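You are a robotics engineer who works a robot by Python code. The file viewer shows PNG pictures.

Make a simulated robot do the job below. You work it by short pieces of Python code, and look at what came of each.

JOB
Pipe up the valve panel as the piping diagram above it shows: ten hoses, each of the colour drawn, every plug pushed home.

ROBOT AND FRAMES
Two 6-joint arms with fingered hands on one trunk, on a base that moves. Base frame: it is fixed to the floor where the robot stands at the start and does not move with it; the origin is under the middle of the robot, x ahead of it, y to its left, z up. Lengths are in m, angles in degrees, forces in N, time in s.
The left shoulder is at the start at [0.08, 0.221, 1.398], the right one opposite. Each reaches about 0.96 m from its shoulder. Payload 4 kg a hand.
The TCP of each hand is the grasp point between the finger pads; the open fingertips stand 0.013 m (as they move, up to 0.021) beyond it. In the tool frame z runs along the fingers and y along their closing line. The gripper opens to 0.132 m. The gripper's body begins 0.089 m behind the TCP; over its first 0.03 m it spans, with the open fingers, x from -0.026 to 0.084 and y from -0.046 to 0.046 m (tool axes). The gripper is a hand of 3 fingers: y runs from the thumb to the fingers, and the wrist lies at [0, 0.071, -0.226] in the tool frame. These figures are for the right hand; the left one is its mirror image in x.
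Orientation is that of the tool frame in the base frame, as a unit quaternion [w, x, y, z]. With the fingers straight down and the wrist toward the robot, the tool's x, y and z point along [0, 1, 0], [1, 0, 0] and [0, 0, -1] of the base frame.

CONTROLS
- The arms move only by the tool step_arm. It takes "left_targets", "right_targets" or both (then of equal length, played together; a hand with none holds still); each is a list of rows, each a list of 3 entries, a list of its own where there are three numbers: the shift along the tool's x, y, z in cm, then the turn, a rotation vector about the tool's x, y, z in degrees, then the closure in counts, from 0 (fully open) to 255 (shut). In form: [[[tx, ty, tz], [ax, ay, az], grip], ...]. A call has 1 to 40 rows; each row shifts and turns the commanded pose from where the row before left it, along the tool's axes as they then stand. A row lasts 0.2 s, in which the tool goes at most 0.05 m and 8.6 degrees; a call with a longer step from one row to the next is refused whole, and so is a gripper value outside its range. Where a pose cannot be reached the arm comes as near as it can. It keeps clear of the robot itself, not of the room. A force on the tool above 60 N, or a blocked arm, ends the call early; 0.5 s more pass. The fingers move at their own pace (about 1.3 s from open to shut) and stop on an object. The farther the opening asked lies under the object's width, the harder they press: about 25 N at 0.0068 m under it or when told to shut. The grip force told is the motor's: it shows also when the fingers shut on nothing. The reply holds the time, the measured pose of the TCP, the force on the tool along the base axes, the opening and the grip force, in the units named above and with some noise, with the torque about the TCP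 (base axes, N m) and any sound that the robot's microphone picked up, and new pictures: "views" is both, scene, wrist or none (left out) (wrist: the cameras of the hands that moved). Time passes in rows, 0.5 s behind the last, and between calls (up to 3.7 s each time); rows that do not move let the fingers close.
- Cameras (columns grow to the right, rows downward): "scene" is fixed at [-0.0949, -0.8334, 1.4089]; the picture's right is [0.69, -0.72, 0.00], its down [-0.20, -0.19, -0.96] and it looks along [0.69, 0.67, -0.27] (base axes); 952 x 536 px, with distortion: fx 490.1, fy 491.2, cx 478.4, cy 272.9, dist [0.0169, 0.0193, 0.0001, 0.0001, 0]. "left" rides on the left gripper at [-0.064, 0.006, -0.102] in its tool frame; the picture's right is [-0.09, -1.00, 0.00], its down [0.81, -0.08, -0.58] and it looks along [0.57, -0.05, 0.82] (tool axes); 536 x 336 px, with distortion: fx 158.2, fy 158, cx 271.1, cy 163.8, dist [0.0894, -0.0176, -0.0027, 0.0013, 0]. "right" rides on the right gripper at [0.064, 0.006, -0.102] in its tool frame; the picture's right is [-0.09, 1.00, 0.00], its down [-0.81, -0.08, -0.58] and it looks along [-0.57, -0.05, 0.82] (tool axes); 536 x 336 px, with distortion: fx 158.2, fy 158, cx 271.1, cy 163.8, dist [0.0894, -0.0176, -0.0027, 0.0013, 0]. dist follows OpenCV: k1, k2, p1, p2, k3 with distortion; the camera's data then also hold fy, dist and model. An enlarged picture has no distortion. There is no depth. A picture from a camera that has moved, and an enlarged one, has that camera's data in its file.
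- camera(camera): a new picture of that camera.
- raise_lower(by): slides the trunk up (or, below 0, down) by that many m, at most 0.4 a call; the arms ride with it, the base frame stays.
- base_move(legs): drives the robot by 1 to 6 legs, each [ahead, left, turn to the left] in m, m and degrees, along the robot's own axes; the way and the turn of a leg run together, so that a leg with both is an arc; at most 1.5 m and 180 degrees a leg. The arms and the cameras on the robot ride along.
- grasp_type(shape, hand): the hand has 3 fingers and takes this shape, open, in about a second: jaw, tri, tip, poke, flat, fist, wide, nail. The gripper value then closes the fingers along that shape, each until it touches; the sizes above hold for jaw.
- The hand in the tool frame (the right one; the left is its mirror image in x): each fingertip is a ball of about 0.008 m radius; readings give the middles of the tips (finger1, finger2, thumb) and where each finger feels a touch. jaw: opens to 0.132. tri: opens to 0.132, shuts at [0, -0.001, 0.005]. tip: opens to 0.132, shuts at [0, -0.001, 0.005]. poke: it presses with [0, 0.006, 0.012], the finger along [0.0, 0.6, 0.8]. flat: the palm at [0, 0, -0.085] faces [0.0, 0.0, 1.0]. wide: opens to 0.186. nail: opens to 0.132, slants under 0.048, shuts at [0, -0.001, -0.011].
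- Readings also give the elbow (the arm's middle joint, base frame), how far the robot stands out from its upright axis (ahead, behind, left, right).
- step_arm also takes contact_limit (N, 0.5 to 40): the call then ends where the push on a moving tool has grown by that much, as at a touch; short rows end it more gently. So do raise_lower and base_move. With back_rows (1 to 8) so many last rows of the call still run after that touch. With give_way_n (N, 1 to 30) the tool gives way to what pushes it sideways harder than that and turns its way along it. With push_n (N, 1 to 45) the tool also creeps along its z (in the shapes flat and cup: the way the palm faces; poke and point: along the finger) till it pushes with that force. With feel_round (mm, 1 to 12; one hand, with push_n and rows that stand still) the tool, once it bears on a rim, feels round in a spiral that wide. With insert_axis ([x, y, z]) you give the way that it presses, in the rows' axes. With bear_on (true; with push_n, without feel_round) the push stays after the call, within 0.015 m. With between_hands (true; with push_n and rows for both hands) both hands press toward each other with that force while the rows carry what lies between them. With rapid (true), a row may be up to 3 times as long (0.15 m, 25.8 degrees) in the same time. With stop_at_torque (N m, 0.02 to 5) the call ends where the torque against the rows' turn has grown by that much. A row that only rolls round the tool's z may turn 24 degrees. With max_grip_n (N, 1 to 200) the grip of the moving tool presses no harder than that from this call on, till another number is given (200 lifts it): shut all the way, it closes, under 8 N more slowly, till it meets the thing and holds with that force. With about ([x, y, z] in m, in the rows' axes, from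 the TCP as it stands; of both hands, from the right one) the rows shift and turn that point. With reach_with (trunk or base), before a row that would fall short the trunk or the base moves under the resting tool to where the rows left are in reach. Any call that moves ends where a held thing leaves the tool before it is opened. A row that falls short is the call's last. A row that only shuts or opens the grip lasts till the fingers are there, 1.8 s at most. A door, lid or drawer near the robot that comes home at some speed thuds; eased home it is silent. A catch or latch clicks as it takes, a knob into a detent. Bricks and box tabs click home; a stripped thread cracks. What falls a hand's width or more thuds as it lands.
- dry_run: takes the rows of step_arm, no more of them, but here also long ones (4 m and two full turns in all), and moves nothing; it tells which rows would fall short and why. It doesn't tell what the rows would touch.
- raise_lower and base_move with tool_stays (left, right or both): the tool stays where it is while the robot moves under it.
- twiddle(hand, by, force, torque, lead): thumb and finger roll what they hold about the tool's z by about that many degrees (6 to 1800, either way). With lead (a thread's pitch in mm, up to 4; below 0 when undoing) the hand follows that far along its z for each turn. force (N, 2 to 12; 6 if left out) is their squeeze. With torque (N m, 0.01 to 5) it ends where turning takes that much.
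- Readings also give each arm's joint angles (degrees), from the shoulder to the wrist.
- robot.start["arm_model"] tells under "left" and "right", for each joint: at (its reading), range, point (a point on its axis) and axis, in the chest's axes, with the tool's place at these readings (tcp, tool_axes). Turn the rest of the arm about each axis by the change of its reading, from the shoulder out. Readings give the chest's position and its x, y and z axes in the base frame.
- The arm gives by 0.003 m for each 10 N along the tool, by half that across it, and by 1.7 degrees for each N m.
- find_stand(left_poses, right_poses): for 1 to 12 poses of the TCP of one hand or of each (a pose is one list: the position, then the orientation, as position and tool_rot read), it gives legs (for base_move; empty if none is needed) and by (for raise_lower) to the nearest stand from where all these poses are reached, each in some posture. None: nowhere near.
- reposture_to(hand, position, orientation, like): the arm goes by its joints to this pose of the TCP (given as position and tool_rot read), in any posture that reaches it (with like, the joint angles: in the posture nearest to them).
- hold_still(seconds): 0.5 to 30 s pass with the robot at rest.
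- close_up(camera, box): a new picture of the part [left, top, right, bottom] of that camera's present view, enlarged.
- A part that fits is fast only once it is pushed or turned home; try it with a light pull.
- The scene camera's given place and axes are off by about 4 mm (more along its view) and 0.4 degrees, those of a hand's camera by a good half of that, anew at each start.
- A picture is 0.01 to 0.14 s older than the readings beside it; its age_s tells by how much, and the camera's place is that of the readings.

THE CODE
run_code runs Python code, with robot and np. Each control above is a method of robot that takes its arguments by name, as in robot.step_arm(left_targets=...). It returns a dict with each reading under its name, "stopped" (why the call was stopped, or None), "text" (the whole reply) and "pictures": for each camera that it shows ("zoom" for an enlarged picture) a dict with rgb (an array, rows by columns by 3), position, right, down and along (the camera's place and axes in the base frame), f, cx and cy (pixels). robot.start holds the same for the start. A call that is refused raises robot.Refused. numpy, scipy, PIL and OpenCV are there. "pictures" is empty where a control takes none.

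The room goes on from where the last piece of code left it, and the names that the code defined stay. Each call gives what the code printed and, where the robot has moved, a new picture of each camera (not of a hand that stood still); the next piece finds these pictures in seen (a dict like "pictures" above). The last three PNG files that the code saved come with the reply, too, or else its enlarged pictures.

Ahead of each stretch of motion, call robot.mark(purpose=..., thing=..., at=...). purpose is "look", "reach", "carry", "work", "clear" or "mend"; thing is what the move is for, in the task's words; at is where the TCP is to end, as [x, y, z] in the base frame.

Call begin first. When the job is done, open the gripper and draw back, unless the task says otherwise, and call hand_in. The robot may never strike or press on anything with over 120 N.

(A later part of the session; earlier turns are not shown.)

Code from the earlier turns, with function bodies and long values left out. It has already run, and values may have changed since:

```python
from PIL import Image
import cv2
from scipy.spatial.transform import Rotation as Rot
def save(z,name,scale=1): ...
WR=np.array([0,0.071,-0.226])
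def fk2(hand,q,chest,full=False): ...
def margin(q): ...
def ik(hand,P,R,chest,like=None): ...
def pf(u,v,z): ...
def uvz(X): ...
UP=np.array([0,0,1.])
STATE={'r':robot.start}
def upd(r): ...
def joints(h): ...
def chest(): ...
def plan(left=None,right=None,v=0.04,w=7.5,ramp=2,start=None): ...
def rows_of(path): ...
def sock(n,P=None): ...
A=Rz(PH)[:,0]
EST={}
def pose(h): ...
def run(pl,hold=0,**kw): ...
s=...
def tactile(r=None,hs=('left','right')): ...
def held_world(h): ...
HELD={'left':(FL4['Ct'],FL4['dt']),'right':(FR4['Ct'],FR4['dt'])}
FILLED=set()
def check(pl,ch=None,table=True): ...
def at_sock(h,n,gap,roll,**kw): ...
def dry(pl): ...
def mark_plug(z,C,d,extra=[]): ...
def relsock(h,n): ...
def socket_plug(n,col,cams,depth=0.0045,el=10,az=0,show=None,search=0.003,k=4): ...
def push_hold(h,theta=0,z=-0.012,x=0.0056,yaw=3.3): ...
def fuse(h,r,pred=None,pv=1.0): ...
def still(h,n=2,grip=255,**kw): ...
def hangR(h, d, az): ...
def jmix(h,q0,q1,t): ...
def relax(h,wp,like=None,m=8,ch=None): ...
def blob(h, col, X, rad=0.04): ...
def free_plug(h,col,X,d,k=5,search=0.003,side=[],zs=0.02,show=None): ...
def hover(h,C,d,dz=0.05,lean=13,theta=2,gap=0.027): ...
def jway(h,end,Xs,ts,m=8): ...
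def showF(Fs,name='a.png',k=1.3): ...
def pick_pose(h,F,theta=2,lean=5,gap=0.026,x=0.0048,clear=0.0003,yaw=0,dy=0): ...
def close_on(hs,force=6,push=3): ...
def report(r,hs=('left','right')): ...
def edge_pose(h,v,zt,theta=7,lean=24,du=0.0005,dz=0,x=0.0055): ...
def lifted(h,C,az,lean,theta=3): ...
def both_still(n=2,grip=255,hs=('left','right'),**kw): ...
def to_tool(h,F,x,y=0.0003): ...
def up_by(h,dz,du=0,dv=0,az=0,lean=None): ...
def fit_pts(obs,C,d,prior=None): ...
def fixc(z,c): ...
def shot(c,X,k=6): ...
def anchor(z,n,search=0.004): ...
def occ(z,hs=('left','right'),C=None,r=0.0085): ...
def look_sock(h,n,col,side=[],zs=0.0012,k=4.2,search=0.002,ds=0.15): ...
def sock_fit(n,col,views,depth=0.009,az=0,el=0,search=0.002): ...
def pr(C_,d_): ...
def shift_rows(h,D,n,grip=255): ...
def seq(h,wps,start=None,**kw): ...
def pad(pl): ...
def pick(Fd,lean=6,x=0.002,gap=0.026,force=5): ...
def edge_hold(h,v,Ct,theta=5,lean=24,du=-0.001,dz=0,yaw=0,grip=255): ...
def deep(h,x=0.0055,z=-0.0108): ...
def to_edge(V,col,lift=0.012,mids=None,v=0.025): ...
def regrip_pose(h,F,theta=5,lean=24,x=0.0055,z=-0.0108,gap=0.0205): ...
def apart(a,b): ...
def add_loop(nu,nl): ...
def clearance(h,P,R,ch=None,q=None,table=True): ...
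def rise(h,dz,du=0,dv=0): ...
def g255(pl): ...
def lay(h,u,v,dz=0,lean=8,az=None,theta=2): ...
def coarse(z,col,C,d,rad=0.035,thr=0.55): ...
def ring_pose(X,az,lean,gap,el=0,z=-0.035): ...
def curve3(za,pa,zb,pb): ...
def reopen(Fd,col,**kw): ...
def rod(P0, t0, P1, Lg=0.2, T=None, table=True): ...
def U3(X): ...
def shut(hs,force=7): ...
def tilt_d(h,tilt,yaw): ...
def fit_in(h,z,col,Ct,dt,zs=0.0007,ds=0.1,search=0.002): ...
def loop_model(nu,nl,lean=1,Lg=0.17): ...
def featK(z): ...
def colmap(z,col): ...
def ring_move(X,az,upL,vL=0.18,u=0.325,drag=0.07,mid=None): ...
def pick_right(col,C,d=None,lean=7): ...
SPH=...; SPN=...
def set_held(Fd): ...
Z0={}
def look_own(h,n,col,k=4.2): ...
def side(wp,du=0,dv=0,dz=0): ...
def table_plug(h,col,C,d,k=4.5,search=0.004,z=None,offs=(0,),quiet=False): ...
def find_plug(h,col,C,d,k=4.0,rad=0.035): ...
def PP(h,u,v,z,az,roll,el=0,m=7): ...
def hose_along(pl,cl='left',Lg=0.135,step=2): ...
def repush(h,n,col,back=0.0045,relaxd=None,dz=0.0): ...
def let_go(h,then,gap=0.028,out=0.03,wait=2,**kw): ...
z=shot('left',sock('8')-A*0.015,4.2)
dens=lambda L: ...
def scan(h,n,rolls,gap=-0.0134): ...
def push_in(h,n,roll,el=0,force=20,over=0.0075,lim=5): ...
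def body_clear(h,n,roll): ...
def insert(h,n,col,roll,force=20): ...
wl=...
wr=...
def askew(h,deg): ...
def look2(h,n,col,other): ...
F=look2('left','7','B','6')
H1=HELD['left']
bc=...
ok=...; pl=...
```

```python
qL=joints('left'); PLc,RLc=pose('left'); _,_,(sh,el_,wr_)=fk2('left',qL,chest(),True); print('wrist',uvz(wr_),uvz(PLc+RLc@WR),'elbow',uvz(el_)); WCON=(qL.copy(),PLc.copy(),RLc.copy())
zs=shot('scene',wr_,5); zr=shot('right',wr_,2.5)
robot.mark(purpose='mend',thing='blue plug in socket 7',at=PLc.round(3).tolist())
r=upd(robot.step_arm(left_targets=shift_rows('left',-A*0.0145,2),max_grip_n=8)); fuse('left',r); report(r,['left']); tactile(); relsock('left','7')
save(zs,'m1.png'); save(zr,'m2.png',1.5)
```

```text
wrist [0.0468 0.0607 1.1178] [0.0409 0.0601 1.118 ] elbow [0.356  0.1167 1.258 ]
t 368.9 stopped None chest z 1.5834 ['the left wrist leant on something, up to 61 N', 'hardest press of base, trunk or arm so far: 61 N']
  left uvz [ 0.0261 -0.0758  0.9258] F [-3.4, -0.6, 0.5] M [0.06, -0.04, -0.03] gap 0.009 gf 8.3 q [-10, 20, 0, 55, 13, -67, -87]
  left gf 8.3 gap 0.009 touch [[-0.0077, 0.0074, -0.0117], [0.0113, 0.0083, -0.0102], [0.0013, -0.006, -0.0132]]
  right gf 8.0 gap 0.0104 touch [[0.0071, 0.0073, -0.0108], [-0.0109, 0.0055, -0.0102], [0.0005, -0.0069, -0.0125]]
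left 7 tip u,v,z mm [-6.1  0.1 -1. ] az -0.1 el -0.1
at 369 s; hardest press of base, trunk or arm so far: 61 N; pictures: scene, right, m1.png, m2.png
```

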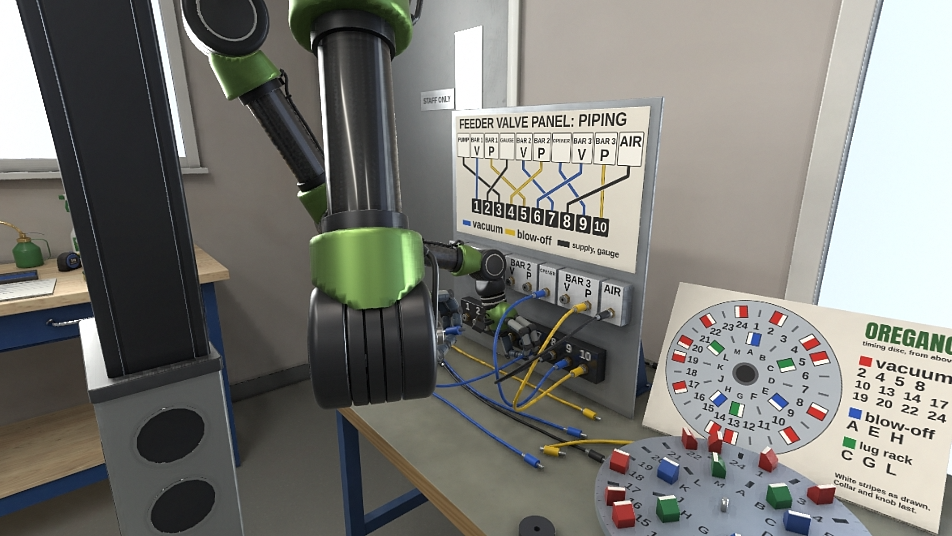

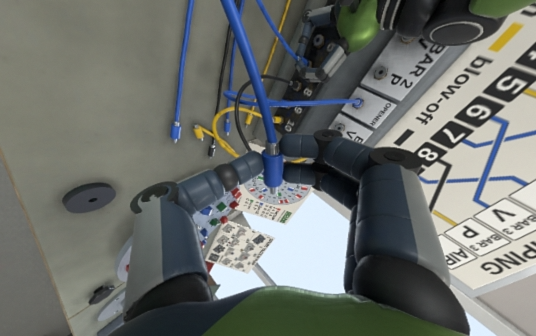

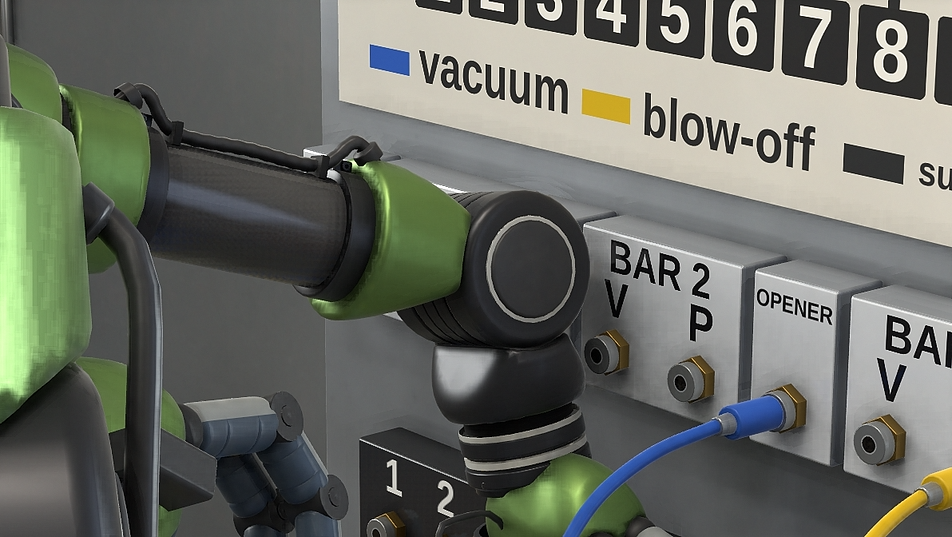

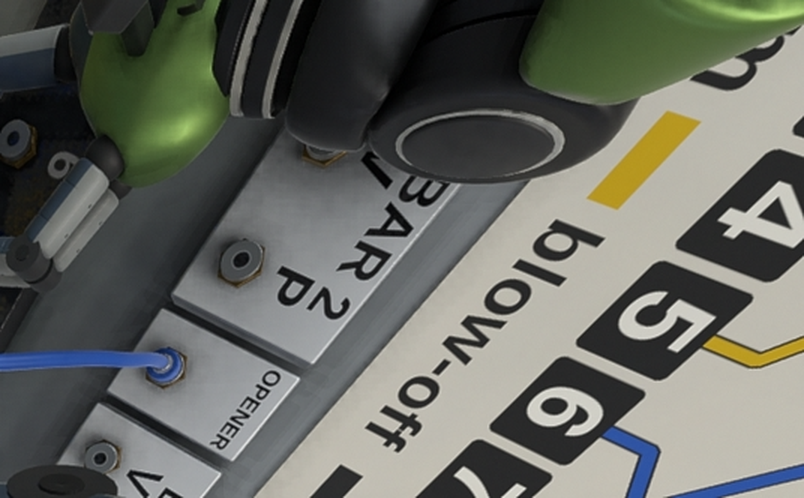

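```python
import inspect
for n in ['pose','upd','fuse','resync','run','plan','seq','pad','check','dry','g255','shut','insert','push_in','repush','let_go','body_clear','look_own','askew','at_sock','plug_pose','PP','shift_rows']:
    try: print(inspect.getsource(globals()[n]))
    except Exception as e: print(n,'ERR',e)
print(SPH,SPN)
```

```text
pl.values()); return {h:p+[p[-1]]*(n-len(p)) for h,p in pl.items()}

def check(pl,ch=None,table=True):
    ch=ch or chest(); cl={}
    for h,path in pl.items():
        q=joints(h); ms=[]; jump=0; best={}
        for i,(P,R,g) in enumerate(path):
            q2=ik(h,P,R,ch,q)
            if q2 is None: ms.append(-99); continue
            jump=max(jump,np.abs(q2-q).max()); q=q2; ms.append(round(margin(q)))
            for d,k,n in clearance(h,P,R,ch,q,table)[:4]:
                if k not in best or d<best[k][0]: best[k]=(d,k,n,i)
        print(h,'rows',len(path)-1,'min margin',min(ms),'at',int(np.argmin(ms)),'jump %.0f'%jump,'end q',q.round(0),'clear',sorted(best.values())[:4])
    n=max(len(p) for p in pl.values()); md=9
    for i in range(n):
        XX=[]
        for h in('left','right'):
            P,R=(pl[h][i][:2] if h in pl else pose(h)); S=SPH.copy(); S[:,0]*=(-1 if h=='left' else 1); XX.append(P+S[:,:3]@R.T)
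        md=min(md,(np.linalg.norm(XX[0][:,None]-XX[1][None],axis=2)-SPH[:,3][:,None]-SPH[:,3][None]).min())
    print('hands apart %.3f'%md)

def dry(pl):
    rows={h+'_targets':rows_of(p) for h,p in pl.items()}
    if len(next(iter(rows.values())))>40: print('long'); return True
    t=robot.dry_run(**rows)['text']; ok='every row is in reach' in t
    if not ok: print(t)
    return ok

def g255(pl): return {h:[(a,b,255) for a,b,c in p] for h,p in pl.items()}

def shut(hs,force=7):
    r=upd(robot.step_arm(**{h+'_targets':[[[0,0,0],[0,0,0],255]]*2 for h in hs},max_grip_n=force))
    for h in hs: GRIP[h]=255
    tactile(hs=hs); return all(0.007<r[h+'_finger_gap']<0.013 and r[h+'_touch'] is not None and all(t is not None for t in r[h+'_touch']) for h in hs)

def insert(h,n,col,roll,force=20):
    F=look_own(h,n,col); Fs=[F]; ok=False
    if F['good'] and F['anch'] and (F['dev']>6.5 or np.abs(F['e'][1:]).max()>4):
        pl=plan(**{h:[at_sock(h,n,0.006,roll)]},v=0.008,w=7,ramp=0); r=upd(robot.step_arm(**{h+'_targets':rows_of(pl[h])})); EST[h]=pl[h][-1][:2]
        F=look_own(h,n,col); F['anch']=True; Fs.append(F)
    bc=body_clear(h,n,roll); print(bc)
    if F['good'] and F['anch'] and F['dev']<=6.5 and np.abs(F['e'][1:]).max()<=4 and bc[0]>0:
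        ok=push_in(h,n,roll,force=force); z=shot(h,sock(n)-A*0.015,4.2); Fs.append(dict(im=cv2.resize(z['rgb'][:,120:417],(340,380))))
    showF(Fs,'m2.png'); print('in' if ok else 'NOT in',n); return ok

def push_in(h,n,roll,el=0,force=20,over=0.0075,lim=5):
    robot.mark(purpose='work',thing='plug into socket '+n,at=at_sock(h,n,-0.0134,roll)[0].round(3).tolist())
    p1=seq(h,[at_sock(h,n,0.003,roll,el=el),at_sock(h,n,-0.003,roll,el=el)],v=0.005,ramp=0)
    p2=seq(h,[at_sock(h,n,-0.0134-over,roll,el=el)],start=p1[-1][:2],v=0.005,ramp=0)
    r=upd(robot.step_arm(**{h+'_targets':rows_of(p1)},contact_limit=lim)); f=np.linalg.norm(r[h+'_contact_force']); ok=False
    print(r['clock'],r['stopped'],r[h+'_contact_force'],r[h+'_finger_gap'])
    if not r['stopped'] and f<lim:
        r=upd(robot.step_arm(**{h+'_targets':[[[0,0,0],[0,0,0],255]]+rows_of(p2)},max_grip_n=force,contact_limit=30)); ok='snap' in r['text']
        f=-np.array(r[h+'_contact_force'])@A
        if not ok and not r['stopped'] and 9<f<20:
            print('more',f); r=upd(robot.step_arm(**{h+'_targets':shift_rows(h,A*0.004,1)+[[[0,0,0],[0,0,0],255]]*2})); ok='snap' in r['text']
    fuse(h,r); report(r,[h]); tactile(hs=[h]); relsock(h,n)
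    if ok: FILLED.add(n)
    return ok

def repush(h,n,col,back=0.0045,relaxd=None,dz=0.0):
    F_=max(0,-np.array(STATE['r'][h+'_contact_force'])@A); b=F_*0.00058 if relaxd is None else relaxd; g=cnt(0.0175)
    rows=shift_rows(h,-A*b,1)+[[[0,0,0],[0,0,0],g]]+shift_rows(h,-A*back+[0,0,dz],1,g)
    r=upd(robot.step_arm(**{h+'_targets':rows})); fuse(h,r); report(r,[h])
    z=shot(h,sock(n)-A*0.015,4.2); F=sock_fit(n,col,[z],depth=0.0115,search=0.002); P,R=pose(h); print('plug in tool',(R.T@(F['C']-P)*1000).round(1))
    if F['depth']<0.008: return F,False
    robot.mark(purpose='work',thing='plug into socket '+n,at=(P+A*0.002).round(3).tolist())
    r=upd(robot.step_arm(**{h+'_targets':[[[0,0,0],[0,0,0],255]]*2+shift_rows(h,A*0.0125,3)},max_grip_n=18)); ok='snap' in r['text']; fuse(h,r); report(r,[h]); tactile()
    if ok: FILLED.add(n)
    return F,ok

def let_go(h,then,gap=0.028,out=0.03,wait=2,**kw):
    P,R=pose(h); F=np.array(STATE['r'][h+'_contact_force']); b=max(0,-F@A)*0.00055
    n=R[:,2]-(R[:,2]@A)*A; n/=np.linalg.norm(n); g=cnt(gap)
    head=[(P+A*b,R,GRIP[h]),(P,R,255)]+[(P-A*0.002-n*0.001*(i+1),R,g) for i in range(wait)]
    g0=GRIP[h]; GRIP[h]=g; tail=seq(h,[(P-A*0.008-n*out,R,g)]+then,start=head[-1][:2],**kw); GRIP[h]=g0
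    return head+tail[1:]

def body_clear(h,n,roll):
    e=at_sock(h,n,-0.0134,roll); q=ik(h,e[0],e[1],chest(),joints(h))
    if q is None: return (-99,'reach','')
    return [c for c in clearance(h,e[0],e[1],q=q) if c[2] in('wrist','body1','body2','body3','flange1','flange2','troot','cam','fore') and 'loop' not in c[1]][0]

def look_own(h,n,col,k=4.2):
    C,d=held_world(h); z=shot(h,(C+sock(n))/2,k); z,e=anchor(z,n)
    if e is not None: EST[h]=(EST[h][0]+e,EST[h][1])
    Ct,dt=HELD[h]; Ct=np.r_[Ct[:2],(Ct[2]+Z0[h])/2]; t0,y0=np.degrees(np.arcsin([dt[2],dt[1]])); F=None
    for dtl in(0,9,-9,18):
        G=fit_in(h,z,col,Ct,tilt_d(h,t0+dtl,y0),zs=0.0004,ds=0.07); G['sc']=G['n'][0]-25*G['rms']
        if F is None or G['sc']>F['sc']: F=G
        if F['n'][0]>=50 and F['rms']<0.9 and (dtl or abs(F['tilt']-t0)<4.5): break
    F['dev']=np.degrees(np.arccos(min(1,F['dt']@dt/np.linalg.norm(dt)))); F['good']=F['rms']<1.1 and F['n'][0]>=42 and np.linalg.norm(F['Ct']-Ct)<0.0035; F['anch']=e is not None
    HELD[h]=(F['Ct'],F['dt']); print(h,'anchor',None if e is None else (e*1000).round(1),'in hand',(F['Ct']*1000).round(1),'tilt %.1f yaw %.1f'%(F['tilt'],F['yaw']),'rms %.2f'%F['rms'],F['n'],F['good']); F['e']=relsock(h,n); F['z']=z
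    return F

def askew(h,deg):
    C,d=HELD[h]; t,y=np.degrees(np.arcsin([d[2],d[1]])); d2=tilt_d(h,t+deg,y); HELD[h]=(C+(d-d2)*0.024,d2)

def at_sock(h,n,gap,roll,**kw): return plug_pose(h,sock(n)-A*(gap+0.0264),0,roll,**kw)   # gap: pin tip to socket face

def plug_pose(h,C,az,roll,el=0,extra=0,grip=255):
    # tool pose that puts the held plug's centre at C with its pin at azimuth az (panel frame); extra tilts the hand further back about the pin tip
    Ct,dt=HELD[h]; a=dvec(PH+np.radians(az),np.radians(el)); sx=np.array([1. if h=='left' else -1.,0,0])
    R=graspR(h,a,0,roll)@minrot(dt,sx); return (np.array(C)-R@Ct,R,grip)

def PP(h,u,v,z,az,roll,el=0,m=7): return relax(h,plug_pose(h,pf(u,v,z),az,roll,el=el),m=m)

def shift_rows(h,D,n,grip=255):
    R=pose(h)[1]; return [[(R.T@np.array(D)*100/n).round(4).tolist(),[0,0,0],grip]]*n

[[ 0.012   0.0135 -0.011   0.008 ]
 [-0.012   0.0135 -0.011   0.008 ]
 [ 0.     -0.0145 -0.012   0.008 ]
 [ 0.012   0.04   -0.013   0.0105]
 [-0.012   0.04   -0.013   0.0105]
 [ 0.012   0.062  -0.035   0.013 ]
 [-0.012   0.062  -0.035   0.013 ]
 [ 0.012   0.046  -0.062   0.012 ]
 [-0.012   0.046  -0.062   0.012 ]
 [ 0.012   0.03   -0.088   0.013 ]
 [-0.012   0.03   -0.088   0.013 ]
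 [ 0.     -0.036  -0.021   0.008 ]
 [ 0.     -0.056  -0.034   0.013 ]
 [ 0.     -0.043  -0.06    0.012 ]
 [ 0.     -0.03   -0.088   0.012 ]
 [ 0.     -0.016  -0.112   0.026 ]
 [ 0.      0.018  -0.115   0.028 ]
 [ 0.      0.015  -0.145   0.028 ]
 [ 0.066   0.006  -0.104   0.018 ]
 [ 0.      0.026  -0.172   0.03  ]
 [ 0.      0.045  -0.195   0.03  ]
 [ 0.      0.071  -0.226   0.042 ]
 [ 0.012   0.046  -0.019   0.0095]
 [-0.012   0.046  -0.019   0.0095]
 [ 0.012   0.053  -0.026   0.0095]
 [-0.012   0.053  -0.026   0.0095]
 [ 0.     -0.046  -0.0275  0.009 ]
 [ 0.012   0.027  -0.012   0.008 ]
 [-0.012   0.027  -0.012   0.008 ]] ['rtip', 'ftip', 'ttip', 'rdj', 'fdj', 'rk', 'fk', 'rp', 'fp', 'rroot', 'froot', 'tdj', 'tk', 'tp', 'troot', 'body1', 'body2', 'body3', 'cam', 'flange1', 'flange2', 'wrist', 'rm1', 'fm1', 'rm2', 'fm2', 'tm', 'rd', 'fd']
at 369 s; hardest press of base, trunk or arm so far: 61 N; pictures: none, as the robot has not moved
```

```python
s=robot.camera('scene'); 
from PIL import Image
Image.fromarray(s['pictures']['scene']['rgb']).save('m1.png')
z=shot('scene',pf(0.03,0.0,1.02),4); Image.fromarray(z['rgb']).save('m2.png')
z=shot('left',sock('7')-A*0.015,3); Image.fromarray(z['rgb']).save('m3.png')
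print(STATE['r']['text']); print(WCON); print(HELD)
```

```text
Traceback (most recent call last):
  File "code150", line 1, in <module>
    s=robot.camera('scene');
TypeError: Robot.__getattr__.<locals>.call() takes 0 positional arguments but 1 was given
at 369 s; hardest press of base, trunk or arm so far: 61 N; pictures: none, as the robot has not moved
```

```python
s=robot.camera(camera='scene'); 
from PIL import Image
Image.fromarray(s['pictures']['scene']['rgb']).save('m1.png')
z=shot('scene',pf(0.03,0.0,1.02),4); Image.fromarray(z['rgb']).save('m2.png')
z=shot('left',sock('7')-A*0.015,3); Image.fromarray(z['rgb']).save('m3.png')
print(STATE['r']['text']); print(WCON); print(HELD)
```

```text
clock: 368.9
left_position: [0.7041, -0.2144, 0.9257]
left_tool_rot: [0.446, 0.89, -0.091, 0.014]
left_contact_force: [-3.4, -0.6, 0.5]
left_moment: [0.06, -0.04, -0.03]
left_finger_gap: 0.009
left_grasp_force: 8.3
left_shape: nail
left_fingertips: [[-0.0116, 0.012, -0.0113], [0.0122, 0.0134, -0.0107], [-0.0001, -0.0126, -0.0126]]
left_touch: [[-0.0077, 0.0074, -0.0117], [0.0113, 0.0083, -0.0102], [0.0013, -0.006, -0.0132]]
left_joint angles: [-10.5, 19.9, 0.0, 55.0, 12.6, -67.4, -86.6]
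left_elbow: [0.3962, 0.0152, 1.2466]
right_position: [0.4395, -0.2557, 1.0754]
right_tool_rot: [0.396, 0.471, 0.755, 0.226]
right_contact_force: [-0.1, -0.2, -0.6]
right_moment: [-0.03, 0.01, 0.04]
right_finger_gap: 0.0104
right_grasp_force: 8.0
right_shape: nail
right_fingertips: [[0.0125, 0.0126, -0.011], [-0.012, 0.012, -0.0115], [0.0004, -0.0139, -0.012]]
right_touch: [[0.0071, 0.0073, -0.0108], [-0.0109, 0.0055, -0.0102], [0.0005, -0.0069, -0.0125]]
right_joint angles: [-64.1, -30.0, 0.0, 129.4, -24.8, -105.5, 34.9]
right_elbow: [0.1107, -0.5096, 1.2389]
left joints allow a turn about the tool's z of: [60.0, -50.0]
the left wrist leant on something, up to 61 N
trunk travel left (down, up): [-0.836, 0.004]
robot x, y, heading: [0.1379, -0.1475, -6.2]
stands out: [0.607, 0.29, 0.304, 0.436]
chest position: [0.1374, -0.148, 1.5834]
chest axes: [[0.9941, -0.1082, -0.0007], [0.1082, 0.9941, 0.0], [0.0007, -0.0001, 1.0]]
hardest press of base, trunk or arm so far: 61 N
(array([-10.3,  23.4,   0. ,  48.3,  13. , -65.3, -87.5]), array([ 0.703 , -0.2152,  0.9252]), array([[ 0.9837, -0.1704, -0.0581],
       [-0.149 , -0.5895, -0.7939],
       [ 0.101 ,  0.7896, -0.6053]]))
{'left': (array([ 0.0062, -0.0002, -0.0127]), array([ 0.9934, -0.1098,  0.0343])), 'right': (array([-0.0037,  0.0003, -0.0118]), array([-0.9981, -0.0087,  0.0611]))}
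at 369 s; hardest press of base, trunk or arm so far: 61 N; pictures: m1.png, m2.png, m3.png
```

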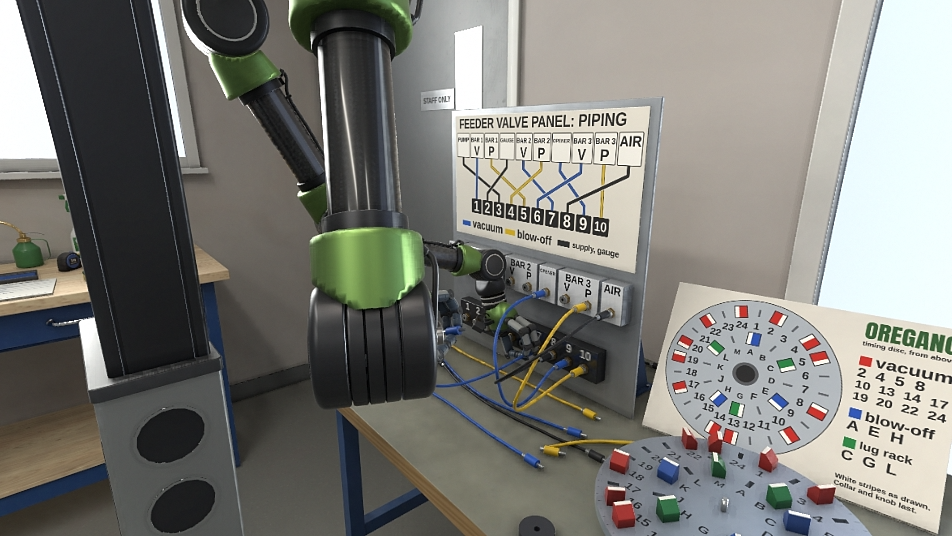

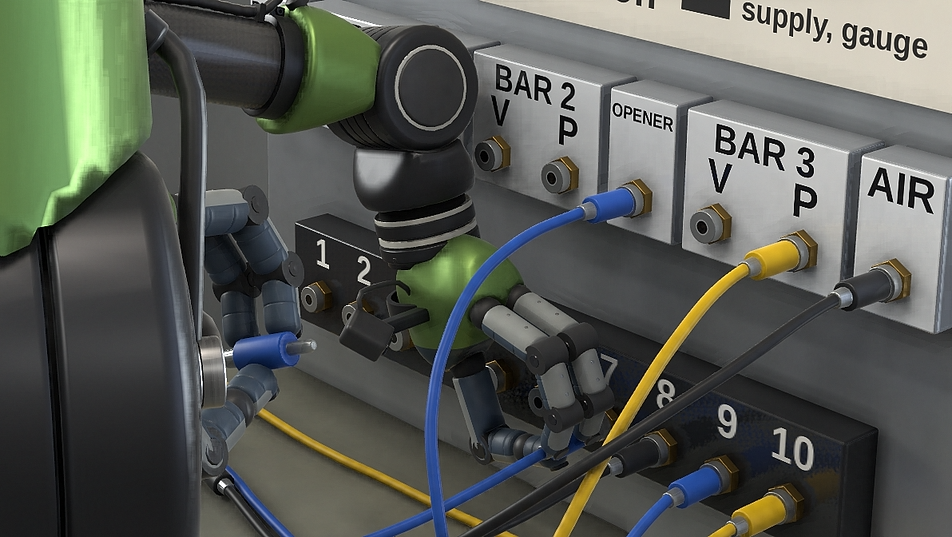

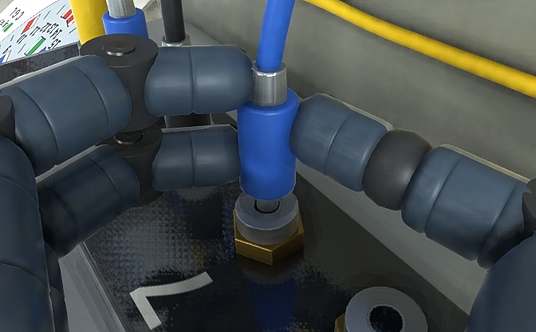

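```python
SPH[SPN.index('wrist'),3]=0.058; SPH[SPN.index('flange2'),3]=0.045; SPH[SPN.index('flange1'),3]=0.036
h='left'; P,R=pose(h)
print('theta now',np.degrees(np.arcsin(R[:,2]@A)))
piv=np.array([-0.001,0,-0.0108]); 
def pivot(P,R,piv,deg,axis=(0,1,0)):
    R2=R@Rot.from_rotvec(np.radians(deg)*np.array(axis,float)).as_matrix(); return P+R@piv-R2@piv,R2
P2,R2=pivot(P,R,piv,7.5)
q=ik(h,P2+A*0.009,R2,chest(),joints(h)); print(q.round(0),clearance(h,P2+A*0.009,R2,q=q)[:8])
print([c for c in clearance(h,P,R,q=joints(h))[:8]])
robot.mark(purpose='mend',thing='blue hose plug at socket 7: wrist clear of the panel',at=P2.round(3).tolist())
path=[(P,R,255)]+[pivot(P,R,piv,d)+(255,) for d in(1,2.5,4,5.5,6.8,7.5)]
r=run({h:path}); tactile()
HELD[h]=(np.array([0.006,-0.0002,-0.0103]),tilt_d(h,5,-6)); Z0[h]=-0.0105
F=look_own(h,'7','B'); showF([F],'m2.png')
```

```text
theta now 1.8153450906770356
[-11.  17.   0.  58.  12. -62. -81.] [(0.4, 's7', 'ftip'), (9.2, 'sB2V', 'flange2'), (11.7, 'sGAUGE', 'flange2'), (12.1, 's6', 'tp'), (12.7, 'lowblock', 'ftip'), (14.3, 's5', 'tp'), (15.3, 'upblock', 'wrist'), (17.2, 'p8', 'rd')]
[(-4.6, 'sB2V', 'flange2'), (-3.5, 'upblock', 'wrist'), (-1.4, 'sGAUGE', 'flange2'), (8.6, 's7', 'ftip'), (14.2, 's6', 'tp'), (15.4, 'lowblock', 'body1'), (16.3, 's5', 'tp'), (18.5, 'p8', 'fd')]
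t 370.8 stopped None chest z 1.5828 ['the left wrist leant on something, up to 6 N', 'hardest press of base, trunk or arm so far: 61 N']
  left uvz [ 0.0243 -0.0764  0.9264] F [-3.2, -0.2, -1.2] M [-0.02, -0.03, -0.01] gap 0.0085 gf 8.1 q [-11, 15, 0, 61, 12, -63, -80]
  err left [ 0.3 -0.7  0.3] mm 0.34 deg
  left gf 8.1 gap 0.0085 touch [[-0.0075, 0.0078, -0.0111], [0.0113, 0.0071, -0.01], [0.0004, -0.0068, -0.0119]]
  right gf 8.2 gap 0.0104 touch [[0.0086, 0.0067, -0.0104], [-0.0109, 0.006, -0.0096], [-0.0005, -0.0074, -0.013]]
no hole 7 0.45431527
left anchor None in hand [ 5.2  0.6 -9.9] tilt 4.9 yaw -5.6 rms 0.67 [52] True
left 7 tip u,v,z mm [-5.5 -1.  -0. ] az 3.3 el 3.1
at 371 s; hardest press of base, trunk or arm so far: 61 N; pictures: scene, left, m2.png
```

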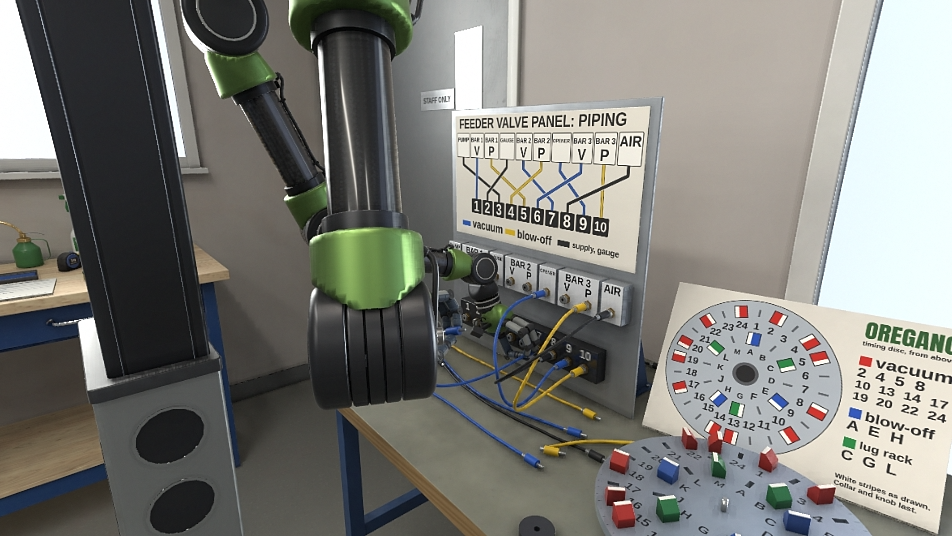

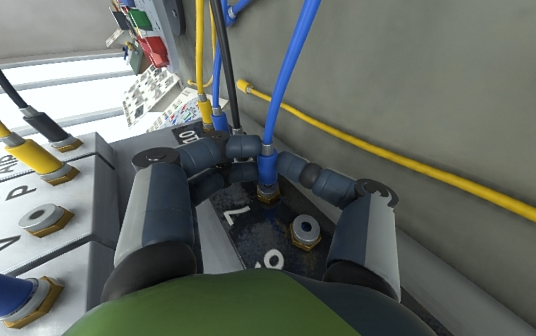

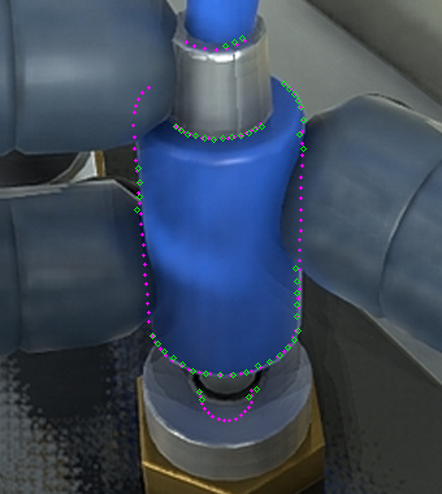

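```python
h='left'; P,R=pose(h)
robot.mark(purpose='work',thing='plug into socket 7',at=(P+A*0.008).round(3).tolist())
r=upd(robot.step_arm(left_targets=shift_rows(h,A*0.015,4),max_grip_n=16,contact_limit=25)); fuse(h,r); report(r,[h]); tactile(); relsock(h,'7')
z=shot(h,sock('7')-A*0.015,4.2); Image.fromarray(z['rgb']).save('m2.png')
```

```text
t 372.0 stopped None chest z 1.5838 ['hardest press of base, trunk or arm so far: 61 N']
  left uvz [ 0.02   -0.077   0.9256] F [-23.1, 1.2, 1.1] M [0.02, -0.19, 0.1] gap 0.0087 gf 16.1 q [-11, 17, 0, 58, 12, -62, -81]
  left gf 16.1 gap 0.0087 touch [[-0.0083, 0.0092, -0.0117], [0.0107, 0.0065, -0.0111], [0.0008, -0.0046, -0.0134]]
  right gf 7.3 gap 0.0104 touch [[0.0087, 0.0068, -0.0114], [-0.0112, 0.006, -0.01], [-0.0003, -0.0069, -0.0129]]
left 7 tip u,v,z mm [-9.8 -1.7 -0.8] az 3.0 el 2.9
at 372 s; hardest press of base, trunk or arm so far: 61 N; pictures: scene, right, left, m2.png
```

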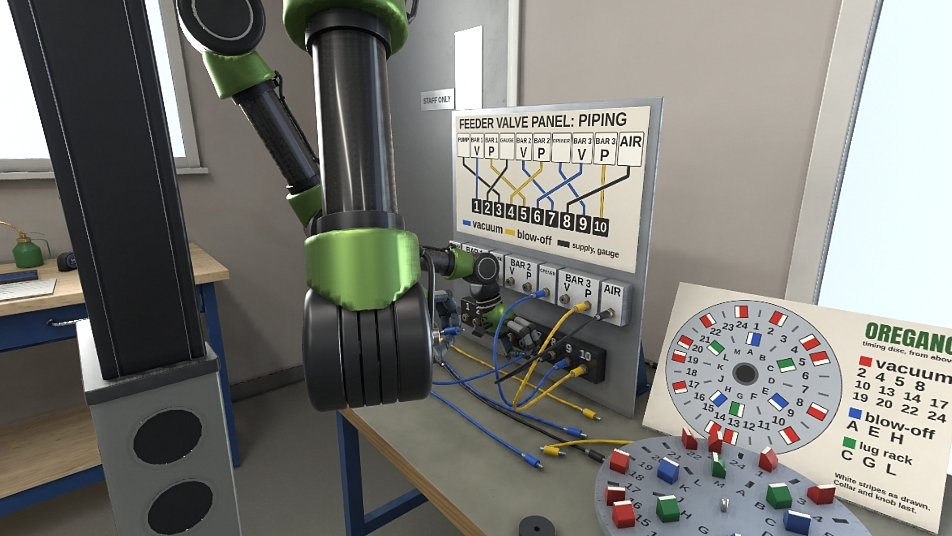

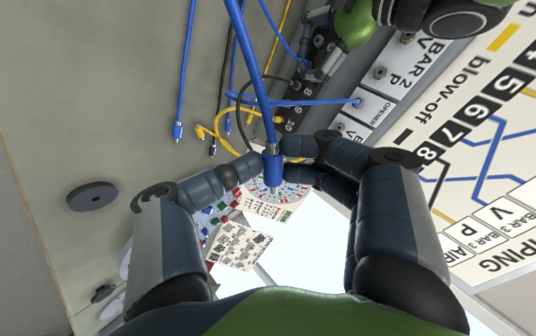

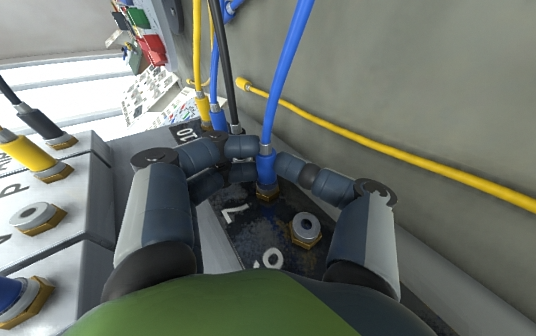

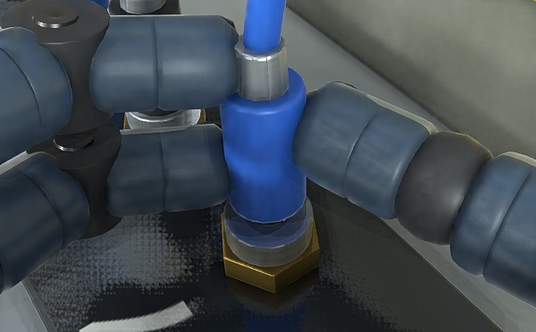

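```python
z=shot(h,sock('7')-A*0.008,6); F=sock_fit('7','B',[z],depth=0.0105,search=0.002); showF([F],'m2.png')
z2=shot('scene',sock('7')-A*0.008,12); Image.fromarray(z2['rgb']).save('m3.png')
r=upd(robot.hold_still(seconds=0.5)); report(r,[h]); tactile()
```

```text
7 depth 14.0 mm az 14.0 el 8.2 [31] rms 0.55
t 372.7 stopped None chest z 1.5838 ['left_mean force: [-23.15, 1.66, 2.98]', 'right_mean force: [0.04, -0.03, 0.01]', 'hardest press of base, trunk or arm so far: 61 N']
  left uvz [ 0.02   -0.077   0.9256] F [-22.9, 1.7, 2.8] M [0.01, -0.18, 0.13] gap 0.0087 gf 16.7 q [-11, 17, 0, 58, 12, -62, -81]
  left gf 16.7 gap 0.0087 touch [[-0.0083, 0.0087, -0.0109], [0.011, 0.0064, -0.011], [0.0011, -0.0051, -0.0122]]
  right gf 7.7 gap 0.0104 touch [[0.0082, 0.0073, -0.0111], [-0.011, 0.0057, -0.0103], [0.0007, -0.0068, -0.0127]]
at 373 s; hardest press of base, trunk or arm so far: 61 N; pictures: scene, m2.png, m3.png
```

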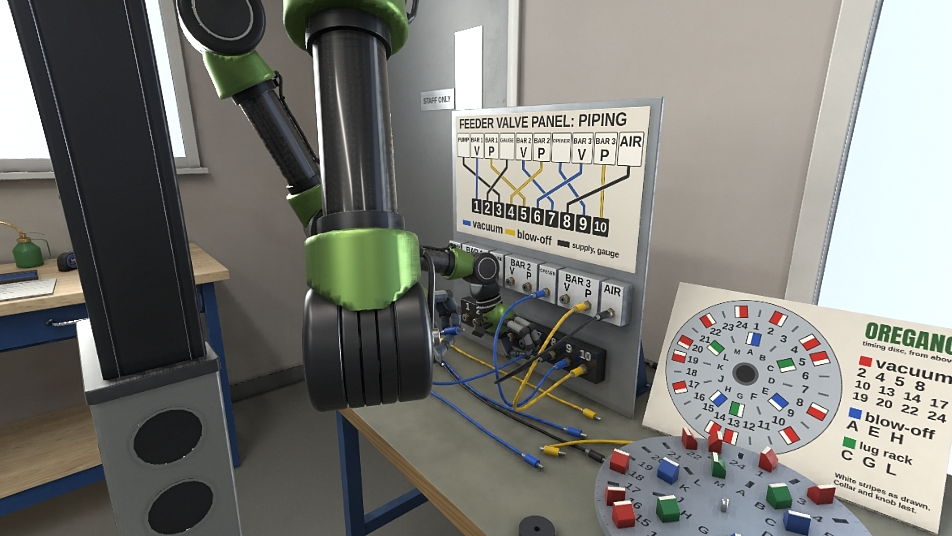

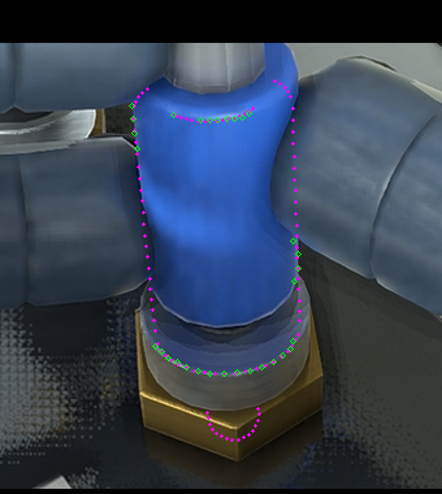

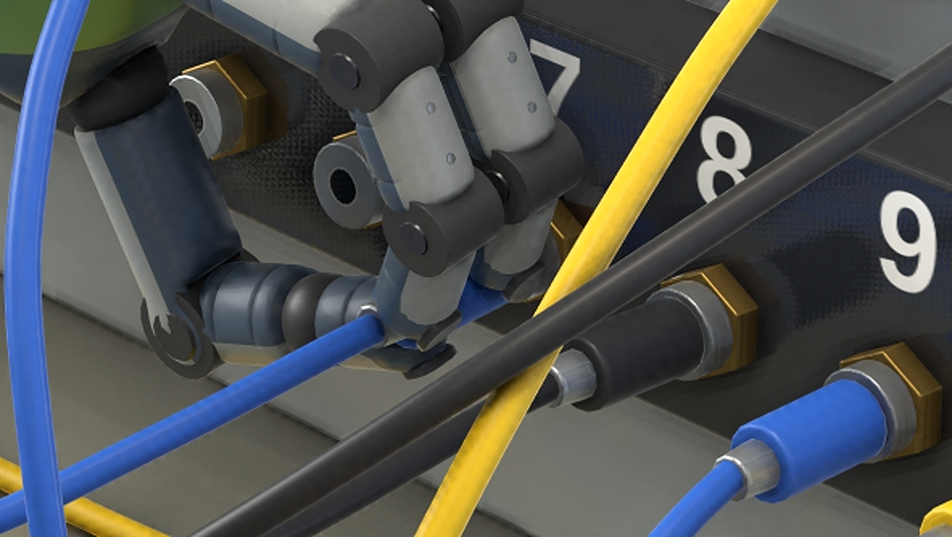

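```python
C,d=held_world(h); z=shot(h,(C+sock('7'))/2,4.2)
G=fit_in(h,z,'B',HELD[h][0],HELD[h][1],zs=0.0005,ds=0.07); print(G['Ct']*1000,G['tilt'],G['yaw'],G['rms'],G['n'])
im=z['rgb'].copy()
def circ(im,z,X,r,col):
    for t in np.linspace(0,2*np.pi,40):
        p=X+r*(np.cos(t)*UP+np.sin(t)*np.cross(UP,A)); w=p-z['position']; 
        u=z['cx']+z['f']*(w@z['right'])/(w@z['along']); v=z['cy']+z['f']*(w@z['down'])/(w@z['along']); cv2.circle(im,(int(u*2),int(v*2)),1,col,-1)
im=cv2.resize(im,None,fx=2,fy=2,interpolation=cv2.INTER_CUBIC)
circ(im,z,sock('7'),0.009,(255,0,0)); circ(im,z,sock('6'),0.009,(255,0,0)); Image.fromarray(im).save('m3.png'); showF([G],'m2.png')
HELD[h]=(G['Ct'],G['dt']); relsock(h,'7')
```

```text
[ 5.0078  1.3308 -9.9372] 5.081078108594883 -6.635687004363353 0.5484096601114793 [49]
left 7 tip u,v,z mm [-9.5 -2.  -0.7] az 3.4 el 1.9
at 373 s; hardest press of base, trunk or arm so far: 61 N; pictures: m3.png, m2.png
```

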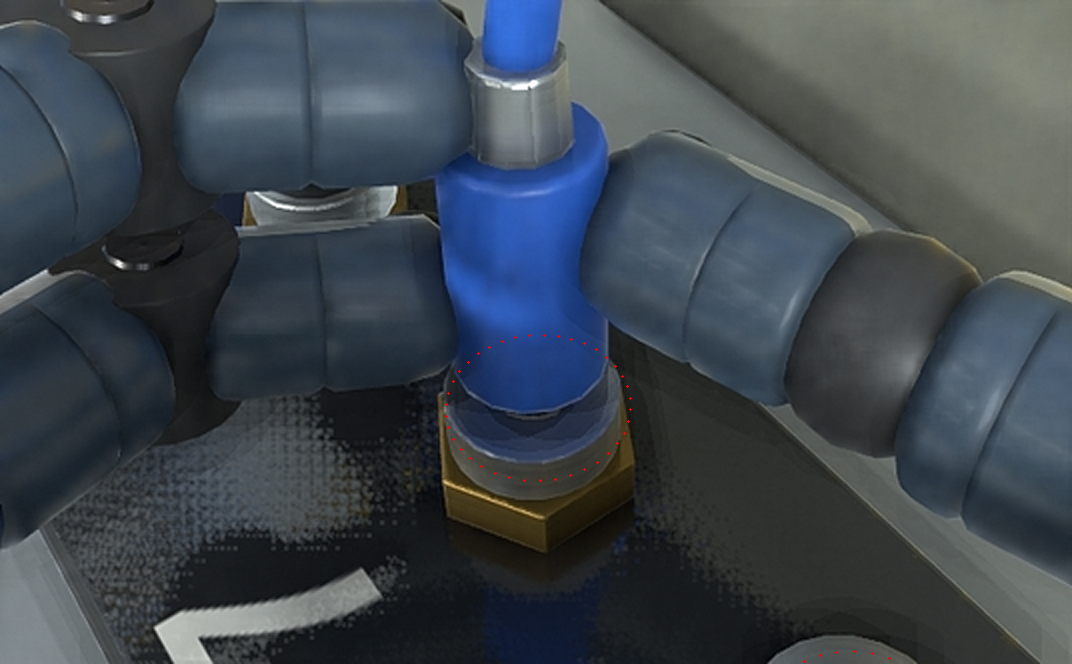

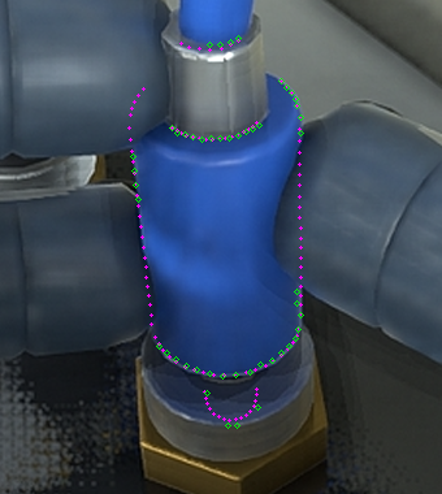

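```python
Vv=np.cross(UP,A)
rows=shift_rows(h,Vv*0.0013+UP*0.0012,1)+shift_rows(h,A*0.002,1)+[[[0,0,0],[0,0,0],255]]*2
r=upd(robot.step_arm(left_targets=rows,max_grip_n=16)); fuse(h,r); report(r,[h]); tactile(); relsock(h,'7')
z=shot(h,sock('7')-A*0.013,4.2); Image.fromarray(z['rgb']).save('m2.png')
```

```text
t 373.6 stopped None chest z 1.5835 ['left_mean force: [-19.98, 0.72, 1.64]', 'right_mean force: [0.21, -0.17, -0.61]', 'heard: snap', 'hardest press of base, trunk or arm so far: 61 N']
  left uvz [ 0.0154 -0.076   0.9263] F [-19.2, 0.6, 0.7] M [-0.02, -0.11, 0.05] gap 0.0087 gf 16.0 q [-11, 17, 0, 58, 12, -62, -81]
  left gf 16.0 gap 0.0087 touch [[-0.0081, 0.008, -0.012], [0.0118, 0.0079, -0.0102], [0.0005, -0.0053, -0.0132]]
  right gf 8.4 gap 0.0104 touch [[0.0072, 0.0068, -0.011], [-0.0107, 0.0056, -0.0101], [-0.0001, -0.0071, -0.0124]]
left 7 tip u,v,z mm [-14.1  -1.    0. ] az 3.4 el 2.0
at 374 s; hardest press of base, trunk or arm so far: 61 N; pictures: scene, left, m2.png
```

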